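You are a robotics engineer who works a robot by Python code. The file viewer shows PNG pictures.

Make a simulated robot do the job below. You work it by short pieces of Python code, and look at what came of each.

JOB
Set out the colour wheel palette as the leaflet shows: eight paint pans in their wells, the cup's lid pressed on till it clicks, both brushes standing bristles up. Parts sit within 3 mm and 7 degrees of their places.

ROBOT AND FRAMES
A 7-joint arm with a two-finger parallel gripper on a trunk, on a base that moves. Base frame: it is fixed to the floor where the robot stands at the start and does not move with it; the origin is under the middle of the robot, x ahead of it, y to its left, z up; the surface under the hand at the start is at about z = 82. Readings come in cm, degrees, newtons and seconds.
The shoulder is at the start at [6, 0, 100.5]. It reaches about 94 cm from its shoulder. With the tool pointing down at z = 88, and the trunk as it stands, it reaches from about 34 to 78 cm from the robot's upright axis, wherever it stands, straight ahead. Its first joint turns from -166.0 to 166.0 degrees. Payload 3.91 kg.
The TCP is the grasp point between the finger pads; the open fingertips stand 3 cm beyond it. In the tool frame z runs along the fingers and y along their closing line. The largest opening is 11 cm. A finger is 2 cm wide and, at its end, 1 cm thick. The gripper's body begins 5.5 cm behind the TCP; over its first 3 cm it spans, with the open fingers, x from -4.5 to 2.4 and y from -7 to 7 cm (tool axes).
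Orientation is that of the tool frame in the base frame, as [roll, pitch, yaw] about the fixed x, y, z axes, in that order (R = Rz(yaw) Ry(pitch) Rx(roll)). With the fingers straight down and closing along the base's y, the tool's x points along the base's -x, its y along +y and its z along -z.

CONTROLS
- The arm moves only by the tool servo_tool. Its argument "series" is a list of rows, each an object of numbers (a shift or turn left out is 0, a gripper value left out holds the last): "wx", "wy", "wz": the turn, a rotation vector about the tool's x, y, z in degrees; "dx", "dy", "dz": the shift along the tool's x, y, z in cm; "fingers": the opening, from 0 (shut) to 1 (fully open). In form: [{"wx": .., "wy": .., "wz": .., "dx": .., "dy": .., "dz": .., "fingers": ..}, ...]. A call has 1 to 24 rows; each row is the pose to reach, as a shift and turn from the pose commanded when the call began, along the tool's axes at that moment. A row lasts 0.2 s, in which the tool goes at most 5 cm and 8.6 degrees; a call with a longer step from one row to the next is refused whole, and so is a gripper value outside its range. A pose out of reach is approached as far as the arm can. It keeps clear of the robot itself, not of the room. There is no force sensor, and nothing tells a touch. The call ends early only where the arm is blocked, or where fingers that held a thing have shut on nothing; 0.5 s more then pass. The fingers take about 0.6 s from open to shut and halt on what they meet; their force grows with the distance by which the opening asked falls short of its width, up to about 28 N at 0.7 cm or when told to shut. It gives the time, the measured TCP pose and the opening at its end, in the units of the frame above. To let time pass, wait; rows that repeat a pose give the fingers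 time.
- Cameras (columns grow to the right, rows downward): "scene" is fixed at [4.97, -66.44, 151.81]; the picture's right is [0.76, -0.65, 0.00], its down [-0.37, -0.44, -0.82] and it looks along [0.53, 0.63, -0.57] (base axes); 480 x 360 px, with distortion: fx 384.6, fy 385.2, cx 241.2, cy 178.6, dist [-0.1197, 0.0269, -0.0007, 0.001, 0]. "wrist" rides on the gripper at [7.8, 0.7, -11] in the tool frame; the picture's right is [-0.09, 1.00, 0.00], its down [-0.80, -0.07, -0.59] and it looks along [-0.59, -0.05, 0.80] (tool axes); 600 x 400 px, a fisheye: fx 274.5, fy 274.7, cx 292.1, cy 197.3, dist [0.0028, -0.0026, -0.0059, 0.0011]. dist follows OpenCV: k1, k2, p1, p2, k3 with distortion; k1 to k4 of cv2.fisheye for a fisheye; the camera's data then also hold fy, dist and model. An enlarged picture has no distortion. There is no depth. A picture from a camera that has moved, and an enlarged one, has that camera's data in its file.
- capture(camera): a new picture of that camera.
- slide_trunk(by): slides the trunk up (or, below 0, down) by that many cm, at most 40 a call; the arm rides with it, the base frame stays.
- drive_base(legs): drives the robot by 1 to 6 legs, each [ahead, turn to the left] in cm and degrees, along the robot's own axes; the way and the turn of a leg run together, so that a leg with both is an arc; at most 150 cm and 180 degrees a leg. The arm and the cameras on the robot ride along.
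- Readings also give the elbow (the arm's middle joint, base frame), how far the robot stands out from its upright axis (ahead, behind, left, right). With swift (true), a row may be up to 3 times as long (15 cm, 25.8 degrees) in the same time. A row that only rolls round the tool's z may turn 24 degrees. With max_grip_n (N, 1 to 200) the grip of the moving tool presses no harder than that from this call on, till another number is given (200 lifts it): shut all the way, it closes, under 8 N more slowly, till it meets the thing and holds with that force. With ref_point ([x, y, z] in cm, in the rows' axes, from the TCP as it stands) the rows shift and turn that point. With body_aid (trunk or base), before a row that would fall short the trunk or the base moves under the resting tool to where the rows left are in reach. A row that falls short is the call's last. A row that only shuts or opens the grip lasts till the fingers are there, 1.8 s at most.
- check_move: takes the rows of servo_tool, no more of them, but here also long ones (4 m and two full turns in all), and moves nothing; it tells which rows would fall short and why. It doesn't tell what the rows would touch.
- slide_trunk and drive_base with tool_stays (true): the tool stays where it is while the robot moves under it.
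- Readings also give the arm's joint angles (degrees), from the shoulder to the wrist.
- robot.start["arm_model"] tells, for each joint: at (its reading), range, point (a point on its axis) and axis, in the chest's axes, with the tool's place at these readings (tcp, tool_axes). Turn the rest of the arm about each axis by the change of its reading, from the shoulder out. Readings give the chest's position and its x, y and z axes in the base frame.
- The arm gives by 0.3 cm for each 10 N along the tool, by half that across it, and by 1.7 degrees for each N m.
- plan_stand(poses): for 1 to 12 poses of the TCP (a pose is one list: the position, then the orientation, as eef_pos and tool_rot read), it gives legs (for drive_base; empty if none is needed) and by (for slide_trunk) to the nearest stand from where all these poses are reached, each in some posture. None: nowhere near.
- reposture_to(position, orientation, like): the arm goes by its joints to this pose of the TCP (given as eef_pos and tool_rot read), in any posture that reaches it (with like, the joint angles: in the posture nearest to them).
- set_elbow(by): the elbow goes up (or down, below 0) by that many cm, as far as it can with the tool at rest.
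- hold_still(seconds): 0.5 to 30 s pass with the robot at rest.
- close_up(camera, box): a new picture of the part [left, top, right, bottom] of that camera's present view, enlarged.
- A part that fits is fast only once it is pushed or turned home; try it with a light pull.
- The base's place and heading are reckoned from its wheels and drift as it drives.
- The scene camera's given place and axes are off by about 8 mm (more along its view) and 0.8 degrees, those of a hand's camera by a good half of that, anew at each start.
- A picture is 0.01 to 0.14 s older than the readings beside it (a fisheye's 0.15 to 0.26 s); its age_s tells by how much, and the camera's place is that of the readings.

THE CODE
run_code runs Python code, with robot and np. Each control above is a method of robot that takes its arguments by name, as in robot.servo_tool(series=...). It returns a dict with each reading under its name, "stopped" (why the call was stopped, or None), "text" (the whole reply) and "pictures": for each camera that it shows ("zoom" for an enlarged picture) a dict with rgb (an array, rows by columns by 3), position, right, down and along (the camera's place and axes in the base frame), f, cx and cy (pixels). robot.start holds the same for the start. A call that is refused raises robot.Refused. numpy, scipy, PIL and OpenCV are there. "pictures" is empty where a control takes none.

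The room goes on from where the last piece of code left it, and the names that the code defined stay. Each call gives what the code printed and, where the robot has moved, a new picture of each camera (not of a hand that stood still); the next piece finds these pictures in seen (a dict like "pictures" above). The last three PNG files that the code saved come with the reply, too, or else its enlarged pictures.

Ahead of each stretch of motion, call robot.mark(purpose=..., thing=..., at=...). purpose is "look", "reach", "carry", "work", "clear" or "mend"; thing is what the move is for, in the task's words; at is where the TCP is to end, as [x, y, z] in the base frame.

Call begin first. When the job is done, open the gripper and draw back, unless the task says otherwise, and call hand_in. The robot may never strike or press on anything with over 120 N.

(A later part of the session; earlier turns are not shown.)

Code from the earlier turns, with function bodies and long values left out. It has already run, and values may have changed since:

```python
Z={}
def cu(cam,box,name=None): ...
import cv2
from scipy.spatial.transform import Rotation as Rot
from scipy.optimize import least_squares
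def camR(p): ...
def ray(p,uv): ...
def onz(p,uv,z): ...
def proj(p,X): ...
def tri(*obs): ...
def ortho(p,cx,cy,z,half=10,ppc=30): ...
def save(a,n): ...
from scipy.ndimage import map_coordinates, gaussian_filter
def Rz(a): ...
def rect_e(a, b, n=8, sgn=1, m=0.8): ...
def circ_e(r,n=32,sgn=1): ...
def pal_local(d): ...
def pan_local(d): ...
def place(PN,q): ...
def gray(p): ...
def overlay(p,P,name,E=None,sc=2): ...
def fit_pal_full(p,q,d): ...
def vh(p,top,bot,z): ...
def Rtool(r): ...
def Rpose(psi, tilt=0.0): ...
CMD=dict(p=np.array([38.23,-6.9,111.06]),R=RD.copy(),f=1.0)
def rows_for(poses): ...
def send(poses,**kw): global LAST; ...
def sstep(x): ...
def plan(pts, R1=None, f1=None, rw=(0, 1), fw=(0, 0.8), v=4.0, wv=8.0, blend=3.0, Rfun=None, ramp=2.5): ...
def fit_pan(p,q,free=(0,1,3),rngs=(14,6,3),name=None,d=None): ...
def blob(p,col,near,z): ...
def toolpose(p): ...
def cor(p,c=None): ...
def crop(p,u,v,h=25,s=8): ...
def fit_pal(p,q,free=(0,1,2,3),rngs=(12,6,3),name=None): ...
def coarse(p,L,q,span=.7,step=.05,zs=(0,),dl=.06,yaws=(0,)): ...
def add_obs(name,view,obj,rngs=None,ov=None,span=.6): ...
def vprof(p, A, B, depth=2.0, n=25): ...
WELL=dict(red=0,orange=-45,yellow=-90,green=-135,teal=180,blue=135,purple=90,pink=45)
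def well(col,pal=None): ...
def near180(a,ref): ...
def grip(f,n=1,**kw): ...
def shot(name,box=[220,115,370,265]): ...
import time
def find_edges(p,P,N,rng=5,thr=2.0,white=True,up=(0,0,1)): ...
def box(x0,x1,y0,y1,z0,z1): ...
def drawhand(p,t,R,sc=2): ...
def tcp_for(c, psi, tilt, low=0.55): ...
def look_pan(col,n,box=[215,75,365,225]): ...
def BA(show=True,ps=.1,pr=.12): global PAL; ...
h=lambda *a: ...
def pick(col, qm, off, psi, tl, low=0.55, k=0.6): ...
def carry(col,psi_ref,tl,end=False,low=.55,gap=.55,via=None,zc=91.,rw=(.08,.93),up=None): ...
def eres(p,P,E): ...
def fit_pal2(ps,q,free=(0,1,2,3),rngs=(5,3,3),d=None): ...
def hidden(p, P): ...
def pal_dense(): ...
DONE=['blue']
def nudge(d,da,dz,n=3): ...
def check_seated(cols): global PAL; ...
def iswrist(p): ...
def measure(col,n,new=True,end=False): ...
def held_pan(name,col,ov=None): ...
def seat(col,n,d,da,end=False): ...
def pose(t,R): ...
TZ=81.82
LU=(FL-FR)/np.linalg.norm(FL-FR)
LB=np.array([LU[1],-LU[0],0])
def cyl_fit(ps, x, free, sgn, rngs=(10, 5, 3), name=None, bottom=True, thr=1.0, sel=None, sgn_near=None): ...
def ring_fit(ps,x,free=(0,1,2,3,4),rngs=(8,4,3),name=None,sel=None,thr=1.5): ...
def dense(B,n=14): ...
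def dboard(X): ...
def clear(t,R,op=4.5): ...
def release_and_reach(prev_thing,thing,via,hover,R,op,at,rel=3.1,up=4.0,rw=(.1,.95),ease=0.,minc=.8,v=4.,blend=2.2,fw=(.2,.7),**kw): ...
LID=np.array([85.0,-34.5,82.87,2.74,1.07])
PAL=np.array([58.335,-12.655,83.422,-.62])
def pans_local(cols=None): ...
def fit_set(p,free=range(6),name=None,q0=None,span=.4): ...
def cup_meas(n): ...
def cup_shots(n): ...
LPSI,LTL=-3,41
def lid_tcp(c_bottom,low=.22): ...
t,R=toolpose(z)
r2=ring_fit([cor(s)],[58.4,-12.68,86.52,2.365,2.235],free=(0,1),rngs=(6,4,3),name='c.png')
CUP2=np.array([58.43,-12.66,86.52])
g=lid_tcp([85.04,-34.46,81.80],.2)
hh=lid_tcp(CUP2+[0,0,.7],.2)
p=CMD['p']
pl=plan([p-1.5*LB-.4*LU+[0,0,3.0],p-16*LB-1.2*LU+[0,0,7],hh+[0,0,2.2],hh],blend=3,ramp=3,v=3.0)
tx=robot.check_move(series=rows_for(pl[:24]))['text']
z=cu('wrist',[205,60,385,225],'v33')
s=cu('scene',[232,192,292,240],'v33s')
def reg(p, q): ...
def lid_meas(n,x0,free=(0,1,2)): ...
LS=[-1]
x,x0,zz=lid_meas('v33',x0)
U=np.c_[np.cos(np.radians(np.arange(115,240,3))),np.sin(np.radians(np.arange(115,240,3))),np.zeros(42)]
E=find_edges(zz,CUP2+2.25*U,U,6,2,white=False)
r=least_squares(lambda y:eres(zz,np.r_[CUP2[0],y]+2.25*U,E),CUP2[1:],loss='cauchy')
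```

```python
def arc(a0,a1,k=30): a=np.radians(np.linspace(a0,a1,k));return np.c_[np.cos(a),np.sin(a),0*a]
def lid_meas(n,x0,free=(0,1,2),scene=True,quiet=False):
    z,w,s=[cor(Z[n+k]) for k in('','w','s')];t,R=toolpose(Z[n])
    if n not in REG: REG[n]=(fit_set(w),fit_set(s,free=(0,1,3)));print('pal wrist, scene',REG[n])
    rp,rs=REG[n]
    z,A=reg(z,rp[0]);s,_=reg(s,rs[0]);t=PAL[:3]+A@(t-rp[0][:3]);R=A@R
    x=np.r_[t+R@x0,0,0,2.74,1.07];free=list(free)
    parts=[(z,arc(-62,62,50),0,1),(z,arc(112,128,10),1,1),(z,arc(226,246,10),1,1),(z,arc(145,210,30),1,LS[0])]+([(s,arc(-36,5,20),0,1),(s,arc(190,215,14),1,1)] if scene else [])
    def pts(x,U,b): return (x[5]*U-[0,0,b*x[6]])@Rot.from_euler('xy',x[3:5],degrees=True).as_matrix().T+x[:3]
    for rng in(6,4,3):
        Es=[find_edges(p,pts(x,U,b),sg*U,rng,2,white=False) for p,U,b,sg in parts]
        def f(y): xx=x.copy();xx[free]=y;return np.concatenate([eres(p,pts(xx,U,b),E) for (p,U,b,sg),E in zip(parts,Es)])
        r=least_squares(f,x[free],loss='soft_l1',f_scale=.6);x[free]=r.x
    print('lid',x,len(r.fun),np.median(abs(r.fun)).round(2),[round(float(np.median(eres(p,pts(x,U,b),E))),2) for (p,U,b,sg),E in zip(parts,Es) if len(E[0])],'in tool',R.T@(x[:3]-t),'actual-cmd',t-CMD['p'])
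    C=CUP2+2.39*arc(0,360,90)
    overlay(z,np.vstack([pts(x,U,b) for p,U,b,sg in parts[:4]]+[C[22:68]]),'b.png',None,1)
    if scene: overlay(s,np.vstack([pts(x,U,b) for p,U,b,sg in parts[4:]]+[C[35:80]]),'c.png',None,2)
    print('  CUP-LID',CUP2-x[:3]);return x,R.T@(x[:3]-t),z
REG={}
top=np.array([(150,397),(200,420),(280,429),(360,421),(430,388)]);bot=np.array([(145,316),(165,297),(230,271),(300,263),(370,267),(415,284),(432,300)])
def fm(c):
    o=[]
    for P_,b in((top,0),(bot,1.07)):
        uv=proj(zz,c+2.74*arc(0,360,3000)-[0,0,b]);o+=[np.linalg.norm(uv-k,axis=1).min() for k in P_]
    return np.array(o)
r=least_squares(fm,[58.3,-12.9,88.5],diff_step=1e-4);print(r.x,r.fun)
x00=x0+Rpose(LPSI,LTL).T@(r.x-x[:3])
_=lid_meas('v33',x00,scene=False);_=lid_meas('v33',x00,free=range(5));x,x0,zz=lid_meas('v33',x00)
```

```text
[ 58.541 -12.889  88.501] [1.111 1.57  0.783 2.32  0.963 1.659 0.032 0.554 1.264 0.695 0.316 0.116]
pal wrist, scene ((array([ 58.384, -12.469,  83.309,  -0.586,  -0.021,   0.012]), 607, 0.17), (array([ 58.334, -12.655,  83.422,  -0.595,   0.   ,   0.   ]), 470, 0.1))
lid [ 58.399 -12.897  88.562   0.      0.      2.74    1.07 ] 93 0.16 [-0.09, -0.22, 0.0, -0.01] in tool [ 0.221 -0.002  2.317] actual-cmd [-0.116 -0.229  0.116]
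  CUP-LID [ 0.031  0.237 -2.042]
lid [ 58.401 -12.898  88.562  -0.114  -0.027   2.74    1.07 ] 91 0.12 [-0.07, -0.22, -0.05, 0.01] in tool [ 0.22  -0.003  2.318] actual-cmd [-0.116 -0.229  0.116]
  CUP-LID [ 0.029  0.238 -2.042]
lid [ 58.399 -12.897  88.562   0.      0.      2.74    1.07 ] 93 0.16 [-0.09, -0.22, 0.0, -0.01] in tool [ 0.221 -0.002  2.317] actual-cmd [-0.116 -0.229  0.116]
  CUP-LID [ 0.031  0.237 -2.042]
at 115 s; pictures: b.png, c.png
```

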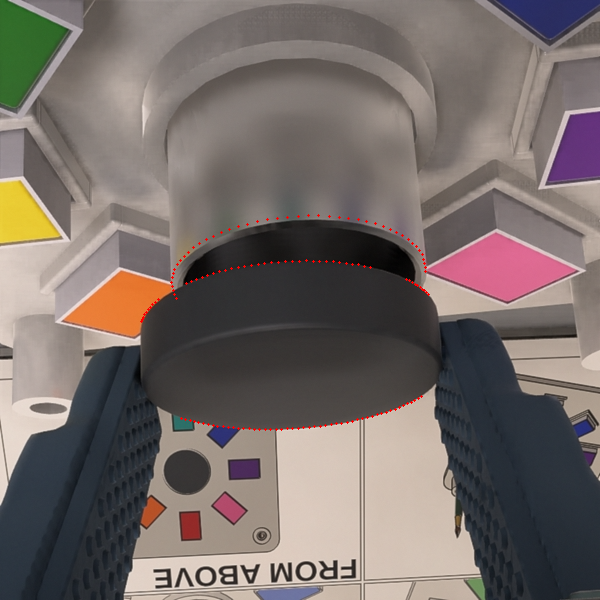

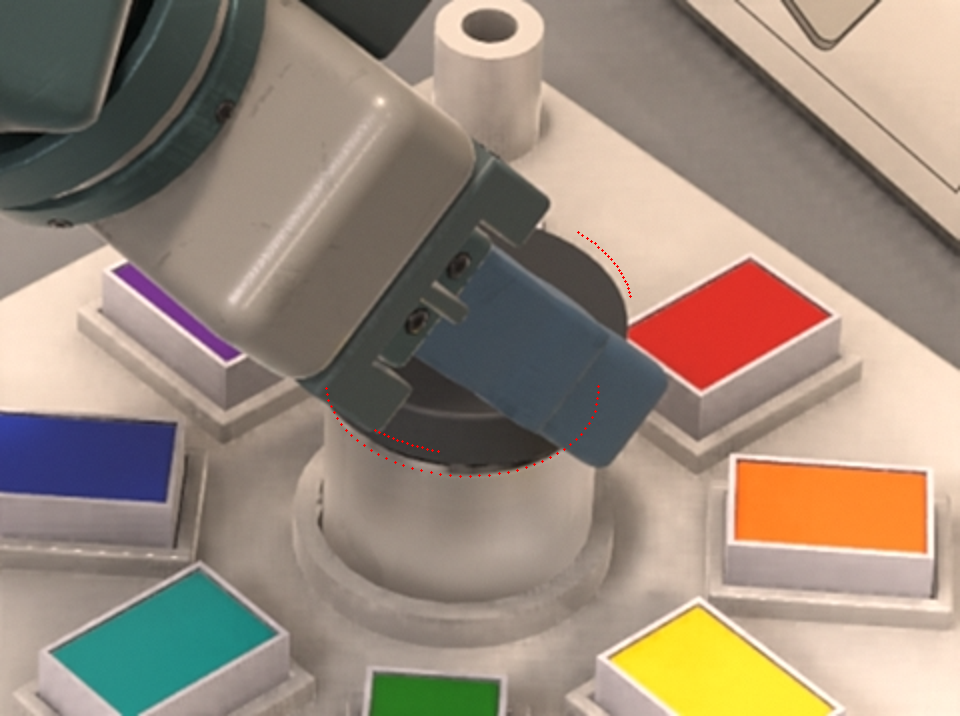

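```python
def lid_shots(n,wait=True,**kw):
    if wait: print(robot.hold_still(seconds=.5)['eef_pos'])
    cu('wrist',[205,60,385,225],n);cu('wrist',[150,0,440,240],n+'w');cu('scene',[232,192,292,240],n+'s');return lid_meas(n,x0,**kw)
x,_,zz=lid_shots('v34',scene=False);x,_,zz=lid_meas('v34',x0)
```

```text
[57.18, -12.82, 90.34]
pal wrist, scene ((array([ 58.406, -12.553,  83.661,  -0.625,  -0.073,  -0.013]), 595, 0.16), (array([ 58.334, -12.655,  83.422,  -0.597,   0.   ,   0.   ]), 473, 0.11))
lid [ 58.379 -12.833  88.239   0.      0.      2.74    1.07 ] 94 0.13 [-0.06, -0.15, -0.07, -0.07] in tool [0.222 0.    2.317] actual-cmd [-0.134 -0.17  -0.206]
  CUP-LID [ 0.051  0.173 -1.719]
lid [ 58.365 -12.832  88.245   0.      0.      2.74    1.07 ] 128 0.17 [0.02, -0.04, 0.1, -0.17, 0.22, -0.23] in tool [0.229 0.    2.303] actual-cmd [-0.134 -0.17  -0.206]
  CUP-LID [ 0.065  0.172 -1.725]
at 116 s; pictures: scene, wrist, b.png, c.png
```

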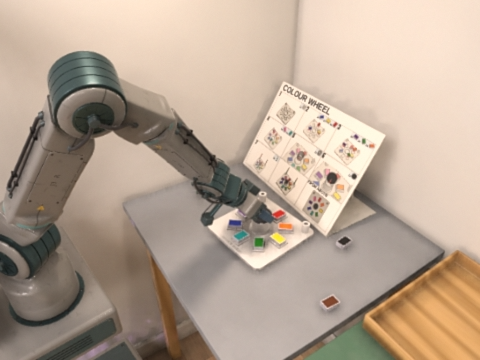

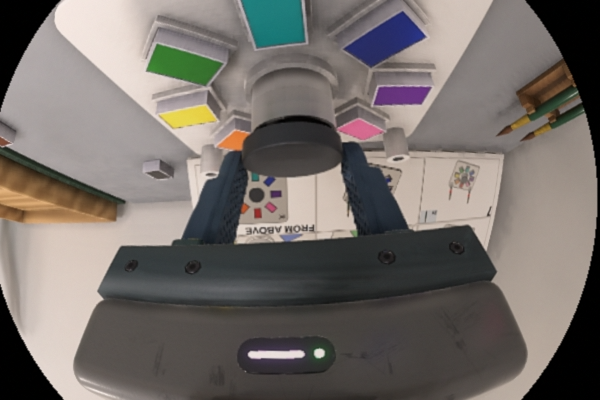

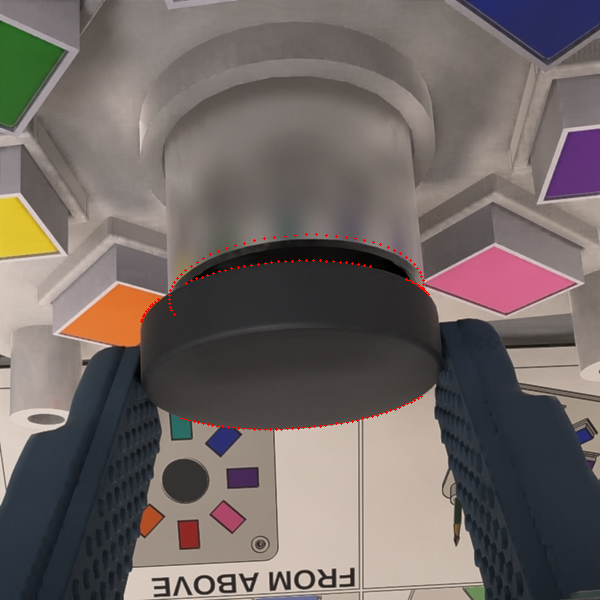

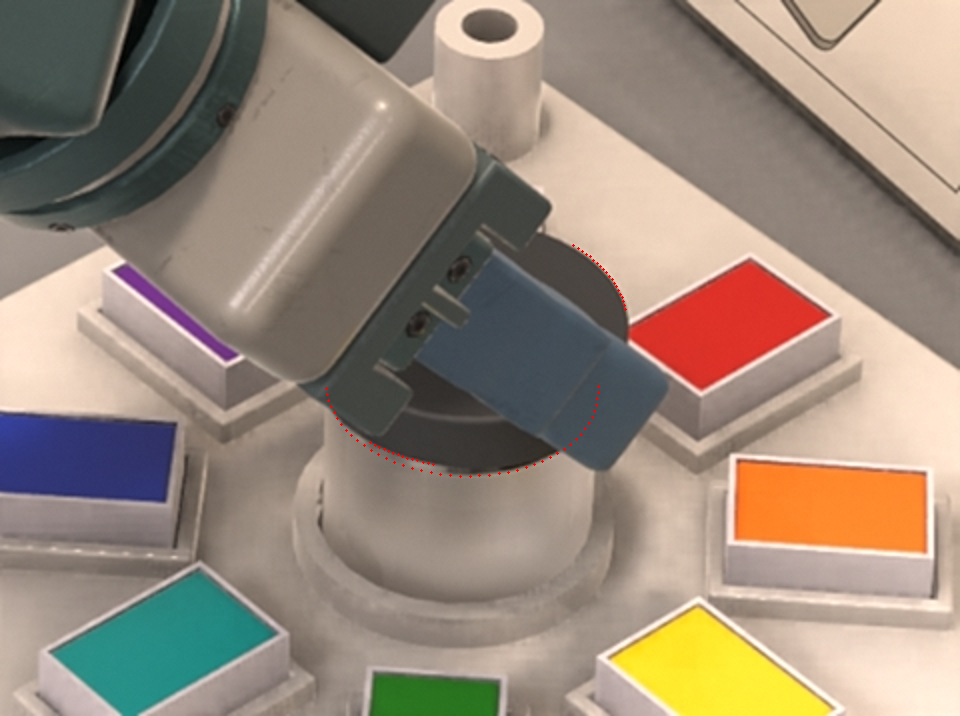

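```python
CUP2=np.array([58.40,-12.66,86.58]);d=CUP2-x[:3]
p=CMD['p'];s=np.r_[d[:2],0]
send([(p+s*k+[0,0,dz],CMD['R'],0) for k,dz in((.7,-.08),(1,-.25),(1,-.5),(1,-.75),(1,-1.0),(1,-1.15))])
LS[0]=1
x,_,zz=lid_shots('v35',free=range(5))
```

```text
t 116.9 pos [57.21, -12.37, 89.69] err [0.011 0.052 0.5  ] [-0.624 -0.471  0.073] grip 5.37 stopped None q [54.6, 31.8, 44.7, 126.4, 39.4, -14.7, -61.9]
[57.21, -12.37, 89.69]
pal wrist, scene ((array([ 58.401, -12.587,  83.7  ,  -0.844,   0.015,  -0.106]), 567, 0.18), (array([ 58.333, -12.654,  83.422,  -0.588,   0.   ,   0.   ]), 462, 0.1))
lid [ 58.418 -12.577  87.631  -0.811   0.225   2.74    1.07 ] 134 0.13 [-0.06, 0.19, 0.29, -0.02, 0.22, -0.13] in tool [ 0.23  -0.001  2.297] actual-cmd [-0.131 -0.063  0.311]
  CUP-LID [-0.018 -0.083 -1.051]
at 117 s; pictures: scene, wrist, b.png, c.png
```

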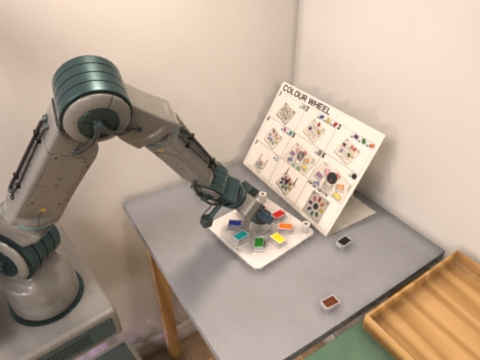

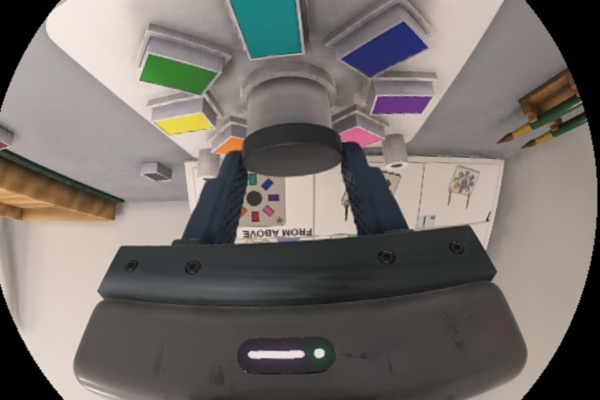

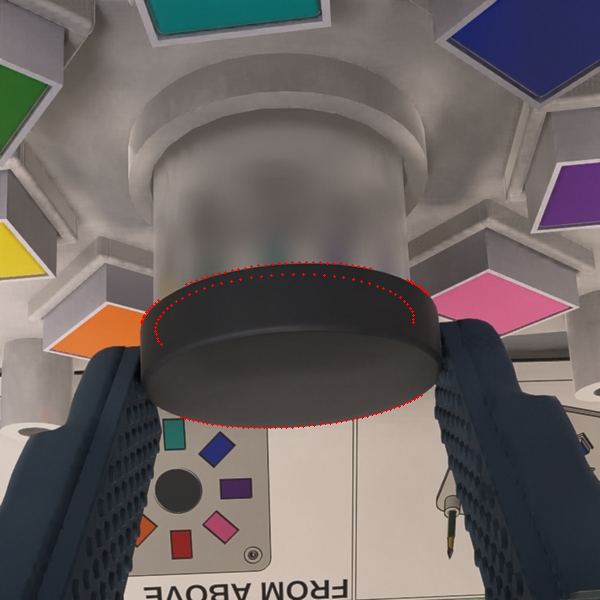

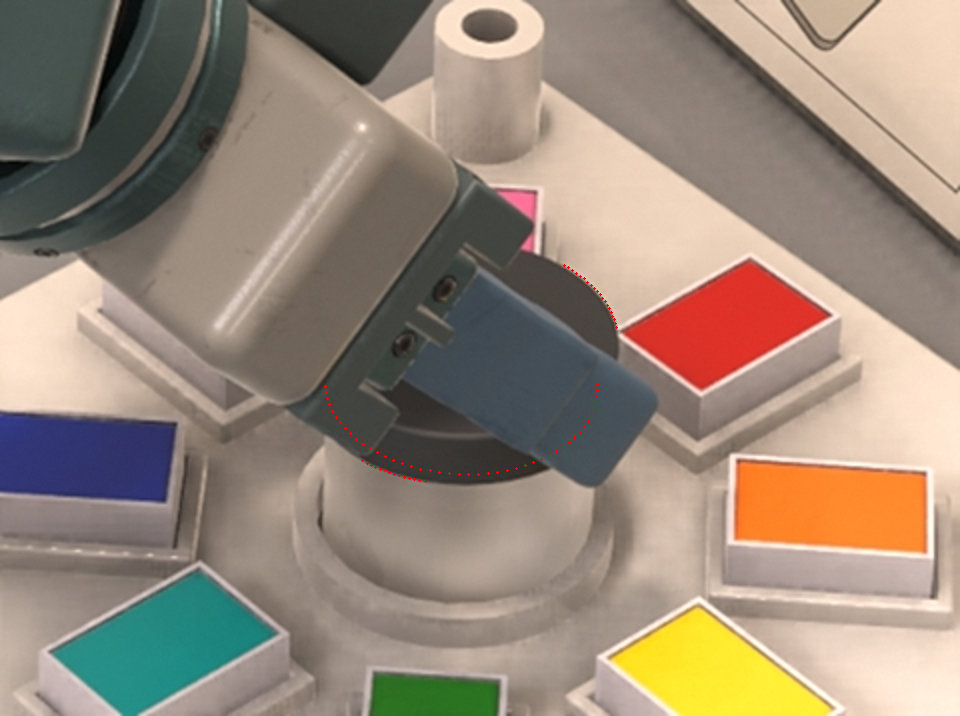

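```python
p=CMD['p'];s=np.array([-.01,-.09,0])
robot.mark(purpose='mend',thing='lid',at=(p+s+[0,0,.56]).tolist())
send([(p+s*k+[0,0,dz],CMD['R'],0) for k,dz in((0,.35),(.3,.6),(1,.62))])
x,_,zz=lid_shots('v36',free=range(5))
def cup_side(p,zs=(84.6,85.9)):
    # centre line of the cup from its two silhouette edges
    v=CUP2-p['position'];v[2]=0;D=np.linalg.norm(v);v/=D;u=np.array([-v[1],v[0],0]);out=[]
    for sg in(1,-1):
        o=np.arange(2.2,2.7,.005);zz_=np.linspace(*zs,30);X=np.array([[np.r_[CUP2[:2],k]+sg*a*u for k in zz_] for a in o])
        g=map_coordinates(gray(p),proj(p,X.reshape(-1,3)).T[::-1],order=3).reshape(len(o),-1);e=abs(np.gradient(g,axis=0)).mean(1);out.append(sg*o[e.argmax()])
    return np.mean(out).round(3),np.round(out,3),u
print(cup_side(zz,(84.3,85.3)));print(cup_side(cor(Z['v36s']),(84.2,85.6)))
```

```text
t 118.3 pos [57.23, -12.51, 89.94] err [0.041 0.002 0.13 ] [-0.  -0.  -0.1] grip 5.37 stopped None q [54.1, 30.9, 43.8, 126.1, 40.3, -12.9, -61.9]
[57.23, -12.5, 89.96]
pal wrist, scene ((array([ 58.325, -12.595,  83.554,  -0.703,   0.031,   0.01 ]), 560, 0.17), (array([ 58.333, -12.655,  83.422,  -0.589,   0.   ,   0.   ]), 479, 0.11))
lid [ 58.44  -12.567  87.79   -0.028   0.458   2.74    1.07 ] 134 0.3 [-0.0, 0.76, 0.81, -0.5, 0.47, 0.26] in tool [ 0.233 -0.003  2.317] actual-cmd [-0.092  0.018 -0.118]
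  CUP-LID [-0.04  -0.093 -1.21 ]
(np.float64(0.045), array([ 2.5 , -2.41]), array([0.103, 0.995, 0.   ]))
(np.float64(0.08), array([ 2.485, -2.325]), array([-0.716,  0.698,  0.   ]))
at 119 s; pictures: scene, wrist, b.png, c.png
```

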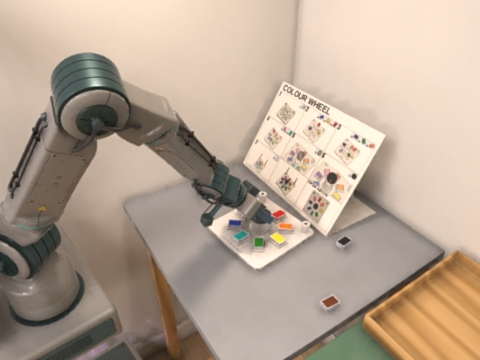

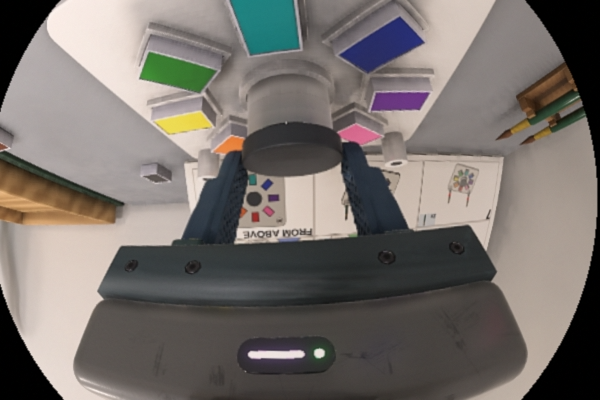

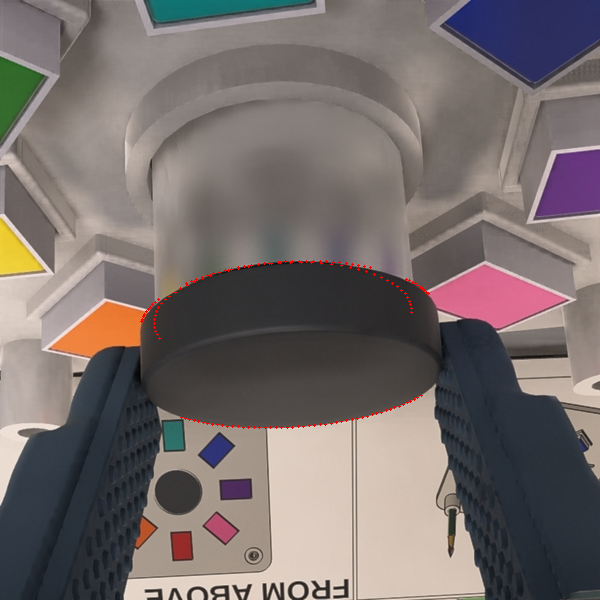

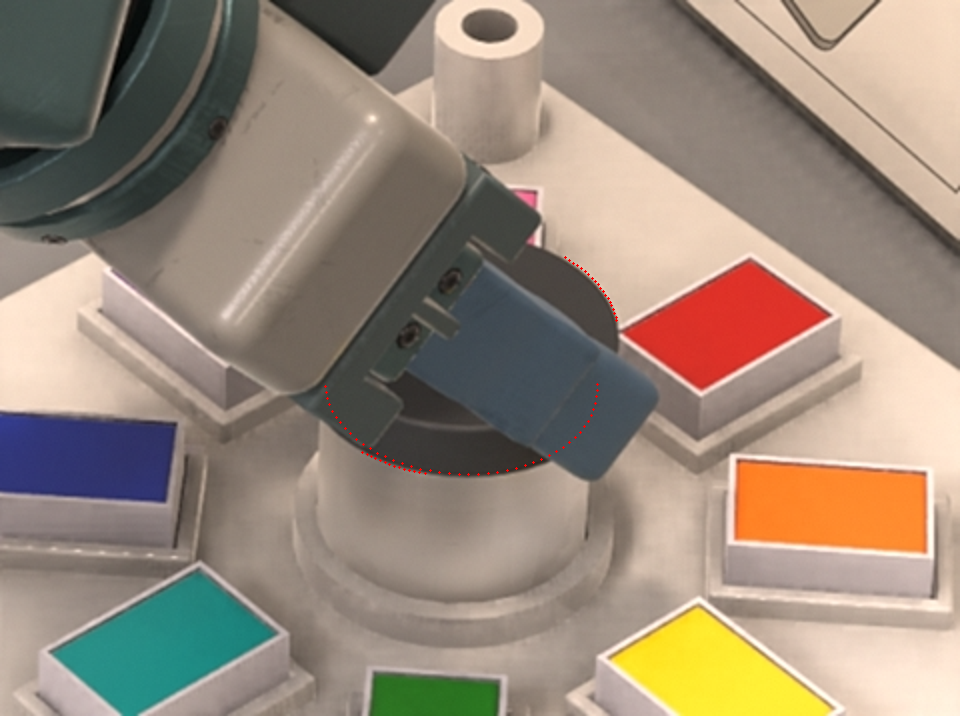

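```python
a=cu('scene',[243,207,279,237],'v36s2');b=cu('wrist',[236,55,350,160],'v36z');c=cu('scene',[274,172,298,194],'l8')
def st(im,s=1.6):
    a=im.astype(float);lo,hi=np.percentile(a,[2,98]);return cv2.resize(np.clip((a-lo)/(hi-lo)*255,0,255).astype(np.uint8),None,fx=s,fy=s,interpolation=cv2.INTER_CUBIC)
save(st(a['rgb'],2),'a.png');save(st(b['rgb'],2),'b.png');save(st(c['rgb'],2),'c.png')
```

```text
at 119 s; pictures: a.png, b.png, c.png
```

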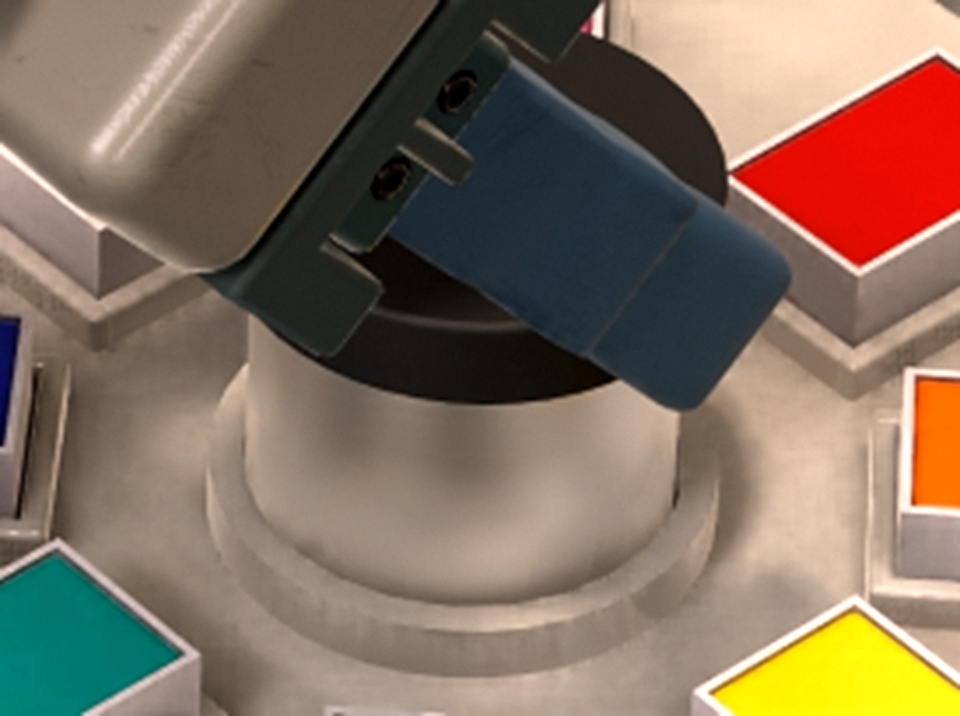

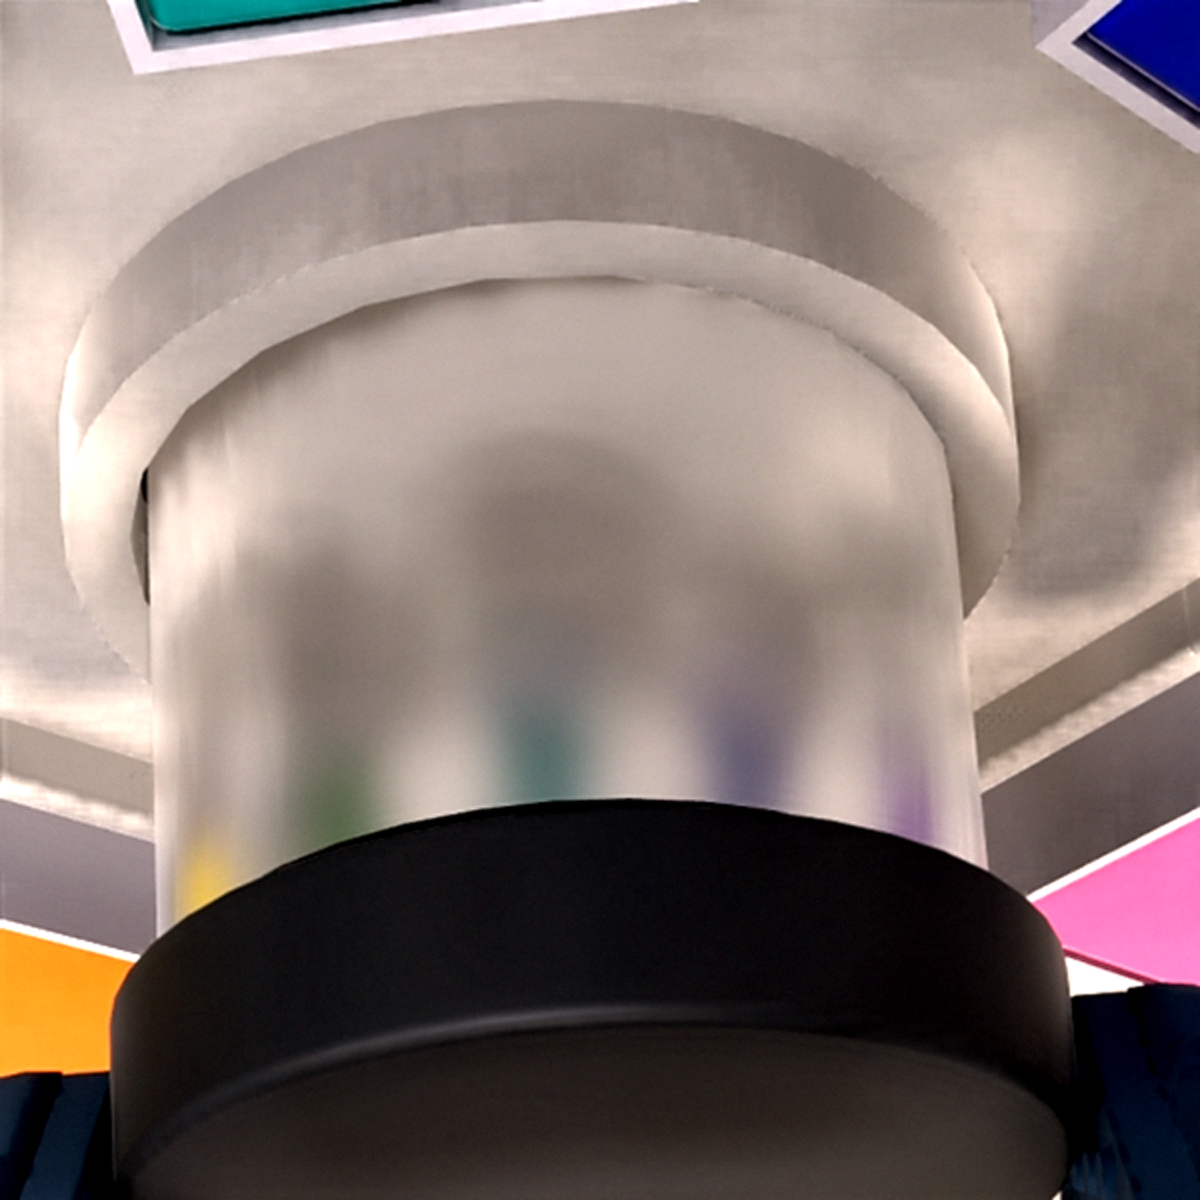

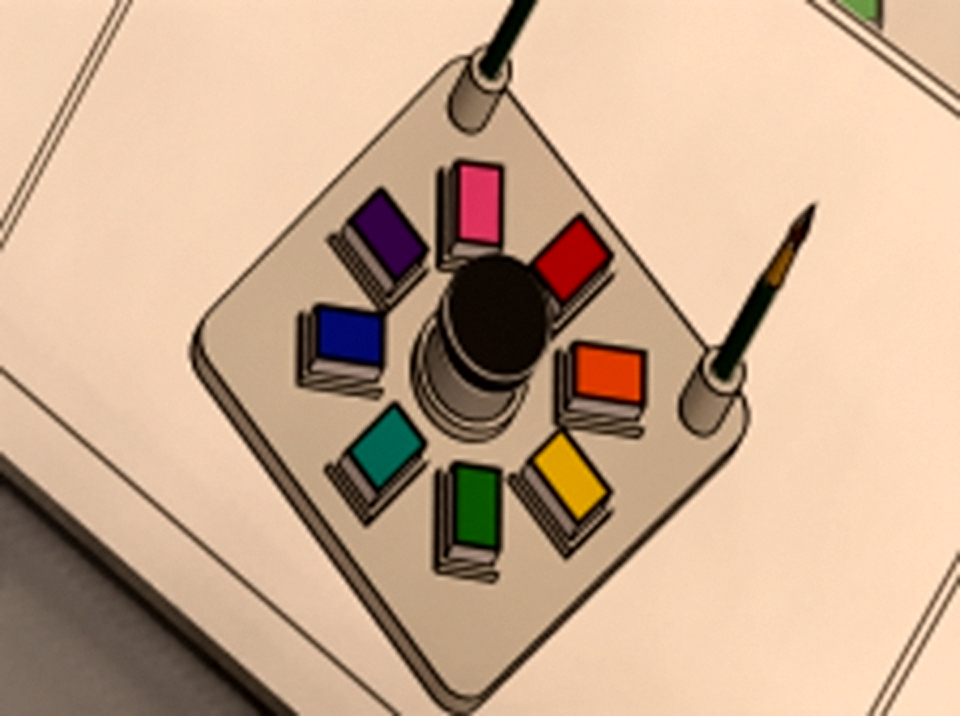

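```python
zb,_=reg(cor(Z['v36z']),REG['v36'][0][0]);sb,_=reg(cor(Z['v36s2']),REG['v36'][1][0])
def tang(p,uvs,c):
    d=ray(p,uvs)[:,:2];d/=np.linalg.norm(d,axis=1,keepdims=True);v=c-p['position'][:2];return abs(d[:,0]*v[1]-d[:,1]*v[0])
A=h((149,600),(157,920),(963,625),(987,860));B=h((249,330),(246,450),(679,425),(674,500))
r=least_squares(lambda y:np.r_[tang(zb,A,y[:2])-y[2],tang(sb,B,y[:2])-y[3]],[58.35,-12.62,2.4,2.4]);print('cup',r.x,r.fun)
r=least_squares(lambda y:tang(zb,h((112,1030),(1073,1010)),y)-2.74,[58.4,-12.6]);print('lid',r.x)
print(lid_meas('v36',x0)[0],lid_meas('v36',x0,scene=False)[0])
pp=dict(pink=(480,204),red=(571,261),orange=(609,374),yellow=(570,475),green=(477,504),teal=(384,447),blue=(349,336),purple=(388,234))
X=[Rz(WELL[c])@[6.71,0,.975] for c in pp]+[[8.42,8.42,2.165],[8.42,-8.42,2.165],[8.42,8.42,-.46],[8.42,-8.42,-.46],[0,0,-.46]]
uv=np.array(list(pp.values())+[(490,68),(723,368),(469,107),(703,409),(468,377)],float);X=np.array(X)
def pj(m,X): M=np.r_[m,1].reshape(3,4);Y=np.c_[X,np.ones(len(X))]@M.T;return Y[:,:2]/Y[:,2:]
m0=np.r_[np.linalg.lstsq(np.c_[X,np.ones(len(X))],uv,rcond=None)[0].T.ravel(),0,0,0]
r=least_squares(lambda m:(pj(m,X)-uv).ravel(),m0);print(np.abs(r.fun).max(),[(k,pj(r.x,np.array([[0,0,k]]))[0].round()) for k in(3.1,3.4,3.7,4.0,4.3)],'seen (498,314)')
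```

```text
cup [ 58.367 -12.611   2.409   2.403] [ 0.003 -0.003 -0.004  0.004  0.    -0.     0.002 -0.002]
lid [ 58.389 -12.544]
lid [ 58.495 -12.572  87.763   0.      0.      2.74    1.07 ] 134 0.37 [0.31, 0.7, 0.67, 0.29, 1.64, 0.2] in tool [ 0.209 -0.005  2.375] actual-cmd [-0.092  0.018 -0.118]
  CUP-LID [-0.095 -0.088 -1.183]
lid [ 58.549 -12.58   87.741   0.      0.      2.74    1.07 ] 100 0.2 [0.04, 0.03, 0.22, -0.14] in tool [ 0.182 -0.011  2.427] actual-cmd [-0.092  0.018 -0.118]
  CUP-LID [-0.149 -0.08  -1.161]
[ 58.495 -12.572  87.763   0.      0.      2.74    1.07 ] [ 58.549 -12.58   87.741   0.      0.      2.74    1.07 ]
1.4177191328035974 [(3.1, array([494., 322.])), (3.4, array([497., 317.])), (3.7, array([499., 313.])), (4.0, array([501., 308.])), (4.3, array([504., 303.]))] seen (498,314)
at 119 s; pictures: c.png, b.png
```

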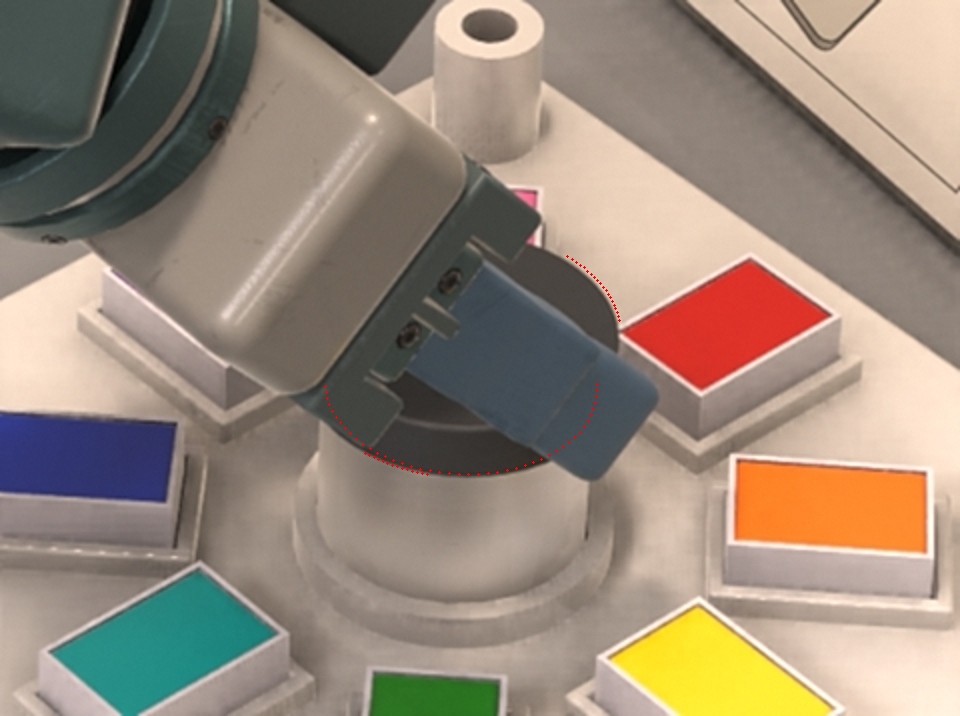

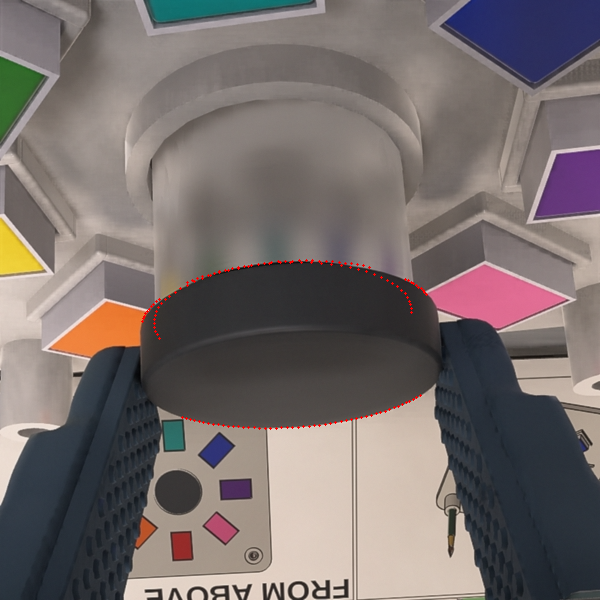

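```python
CUP2=np.array([58.367,-12.611,86.58])
p=CMD['p'];s=np.array([-.01,-.02,0])
robot.mark(purpose='work',thing='lid',at=(p+[0,0,-.85]).tolist())
send([(p+s+[0,0,dz],CMD['R'],0) for dz in(-.1,-.2,-.3,-.4)])
x,_,zz=lid_shots('v37',free=range(5))
```

```text
t 119.9 pos [57.21, -12.65, 89.36] err [ 0.031 -0.118 -0.05 ] [-0.  0. -0.] grip 5.37 stopped None q [54.5, 31.9, 44.2, 126.3, 39.5, -13.8, -61.7]
[57.19, -12.66, 89.37]
pal wrist, scene ((array([ 58.467, -12.623,  83.607,  -0.687,   0.014,  -0.   ]), 553, 0.17), (array([ 58.333, -12.655,  83.422,  -0.592,   0.   ,   0.   ]), 474, 0.1))
lid [ 58.392 -12.608  87.312  -0.062   0.803   2.74    1.07 ] 133 0.13 [-0.05, 0.15, 0.23, -0.01, 0.24, -0.1] in tool [ 0.228 -0.001  2.301] actual-cmd [-0.122 -0.007 -0.212]
  CUP-LID [-0.025 -0.003 -0.732]
at 120 s; pictures: scene, wrist, b.png, c.png
```

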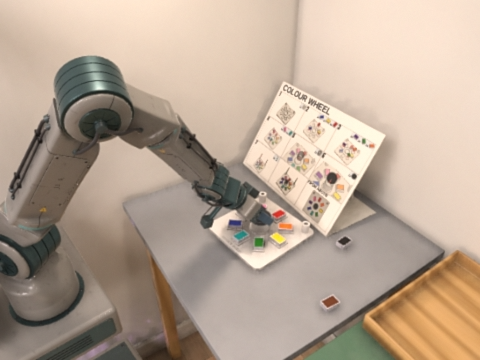

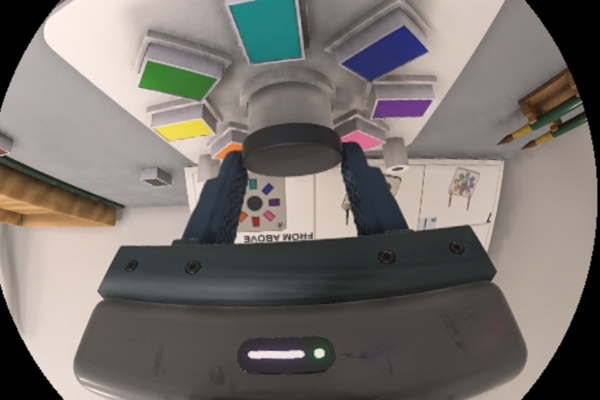

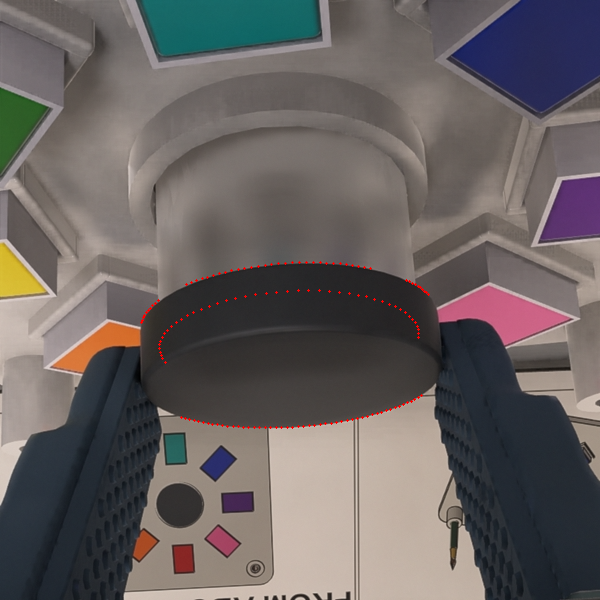

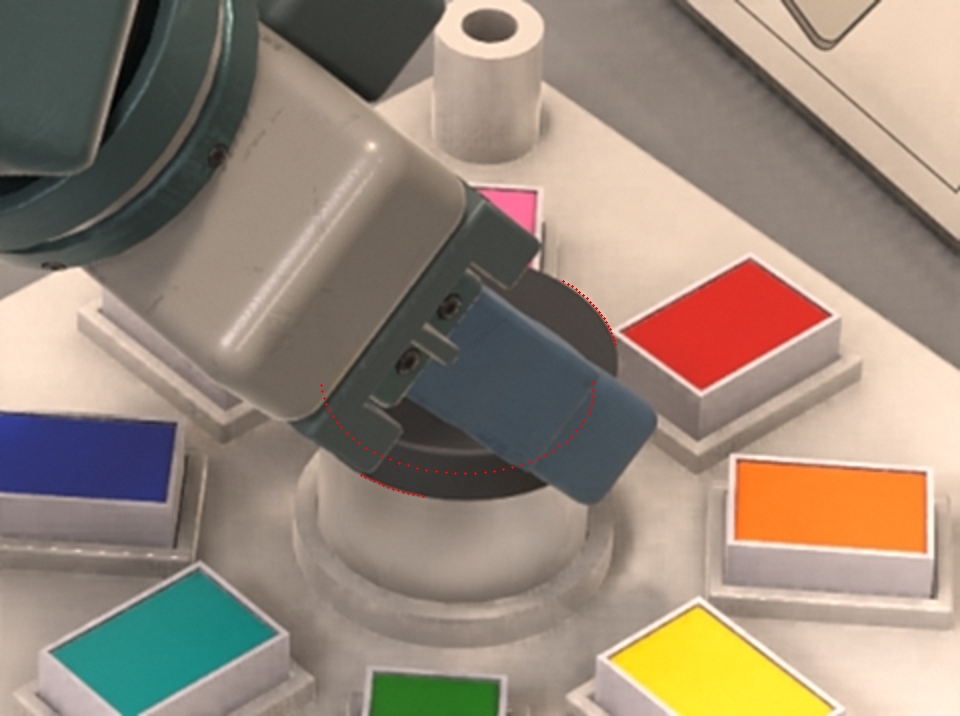

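```python
PL0=CMD['p'].copy();fwd=Rz(LPSI)@[1,0,0]
def pp_(dz): return PL0+[0,0,-dz]+fwd*.25*max(0,dz-.3)
robot.mark(purpose='work',thing='lid',at=pp_(.45).tolist())
send([(pp_(k),CMD['R'],0) for k in np.linspace(.14,1.1,8)],max_grip_n=200)
x,_,zz=lid_shots('v38',free=range(5))
```

```text
t 122.2 pos [57.23, -12.66, 88.82] err [-0.148 -0.118  0.51 ] [ 0.124 -0.507  0.032] grip 5.37 stopped None q [55.3, 33.3, 45.2, 126.3, 37.9, -15.1, -61.1]
[57.24, -12.67, 88.82]
pal wrist, scene ((array([ 58.591, -12.602,  83.594,  -0.685,   0.095,   0.022]), 548, 0.15), (array([ 58.333, -12.655,  83.422,  -0.593,   0.   ,   0.   ]), 482, 0.1))
lid [ 58.383 -12.626  86.891   0.069   0.375   2.74    1.07 ] 134 0.1 [-0.02, 0.13, 0.22, -0.01, 0.14, -0.07] in tool [ 0.228 -0.     2.298] actual-cmd [-0.347 -0.023  0.452]
  CUP-LID [-0.016  0.015 -0.311]
at 123 s; pictures: scene, wrist, b.png, c.png
```

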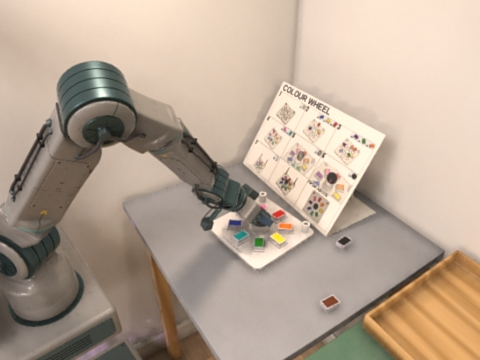

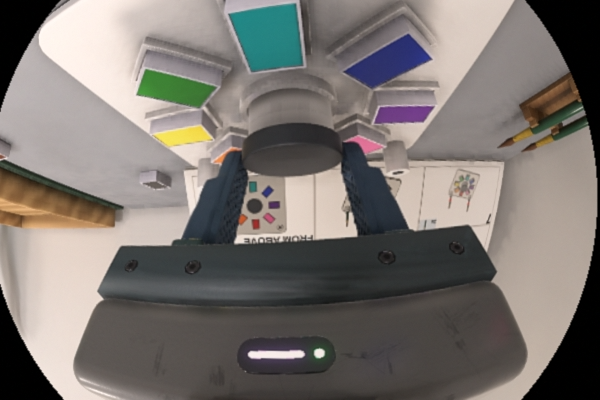

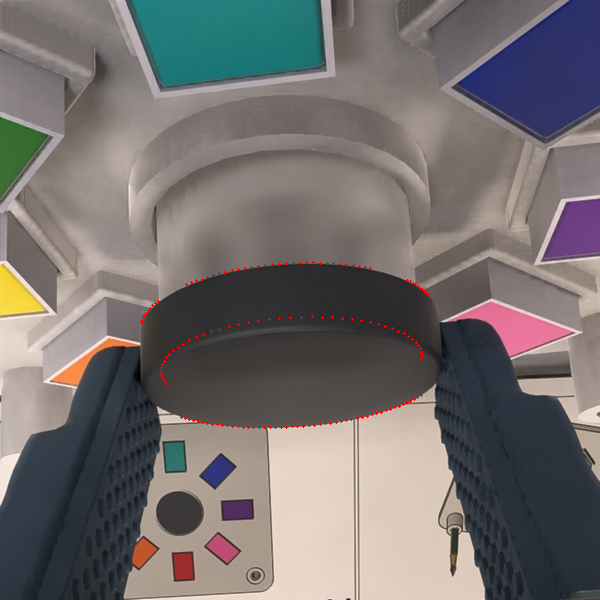

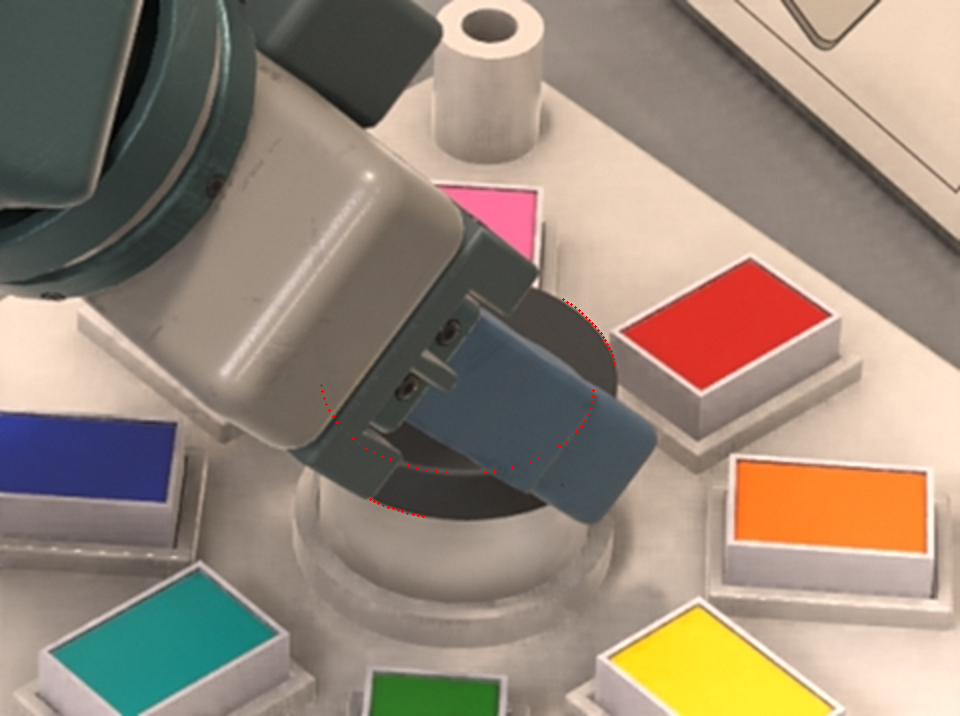

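```python
cu('scene',[243,207,279,237],'v38s2');cu('wrist',[236,55,350,160],'v38z')
robot.mark(purpose='work',thing='lid',at=pp_(-.2).tolist())
send([(pp_(k),CMD['R'],0) for k in(.85,.55,.3,.05,-.2)])
x,_,zz=lid_shots('v39',free=range(5))
a=cu('scene',[243,207,279,237],'v39s2');b=cu('wrist',[236,55,350,160],'v39z')
save(st(a['rgb'],2),'a.png');save(st(b['rgb'],1.5),'b.png')
```

```text
t 124.1 pos [57.29, -12.66, 89.5] err [ 0.111 -0.128 -0.11 ] [-0.005 -0.1   -0.   ] grip 5.37 stopped None q [54.3, 31.3, 43.8, 126.2, 39.3, -13.3, -61.2]
[57.29, -12.64, 89.5]
pal wrist, scene ((array([ 58.543, -12.59 ,  83.604,  -0.667,   0.02 ,  -0.012]), 542, 0.16), (array([ 58.333, -12.655,  83.422,  -0.59 ,   0.   ,   0.   ]), 457, 0.1))
lid [ 58.373 -12.706  87.537  -0.094   0.622   2.74    1.07 ] 134 0.15 [-0.04, 0.25, 0.32, -0.04, 0.19, -0.14] in tool [ 0.234 -0.     2.285] actual-cmd [-0.126 -0.105 -0.195]
  CUP-LID [-0.006  0.095 -0.957]
at 125 s; pictures: scene, wrist, c.png, a.png, b.png
```

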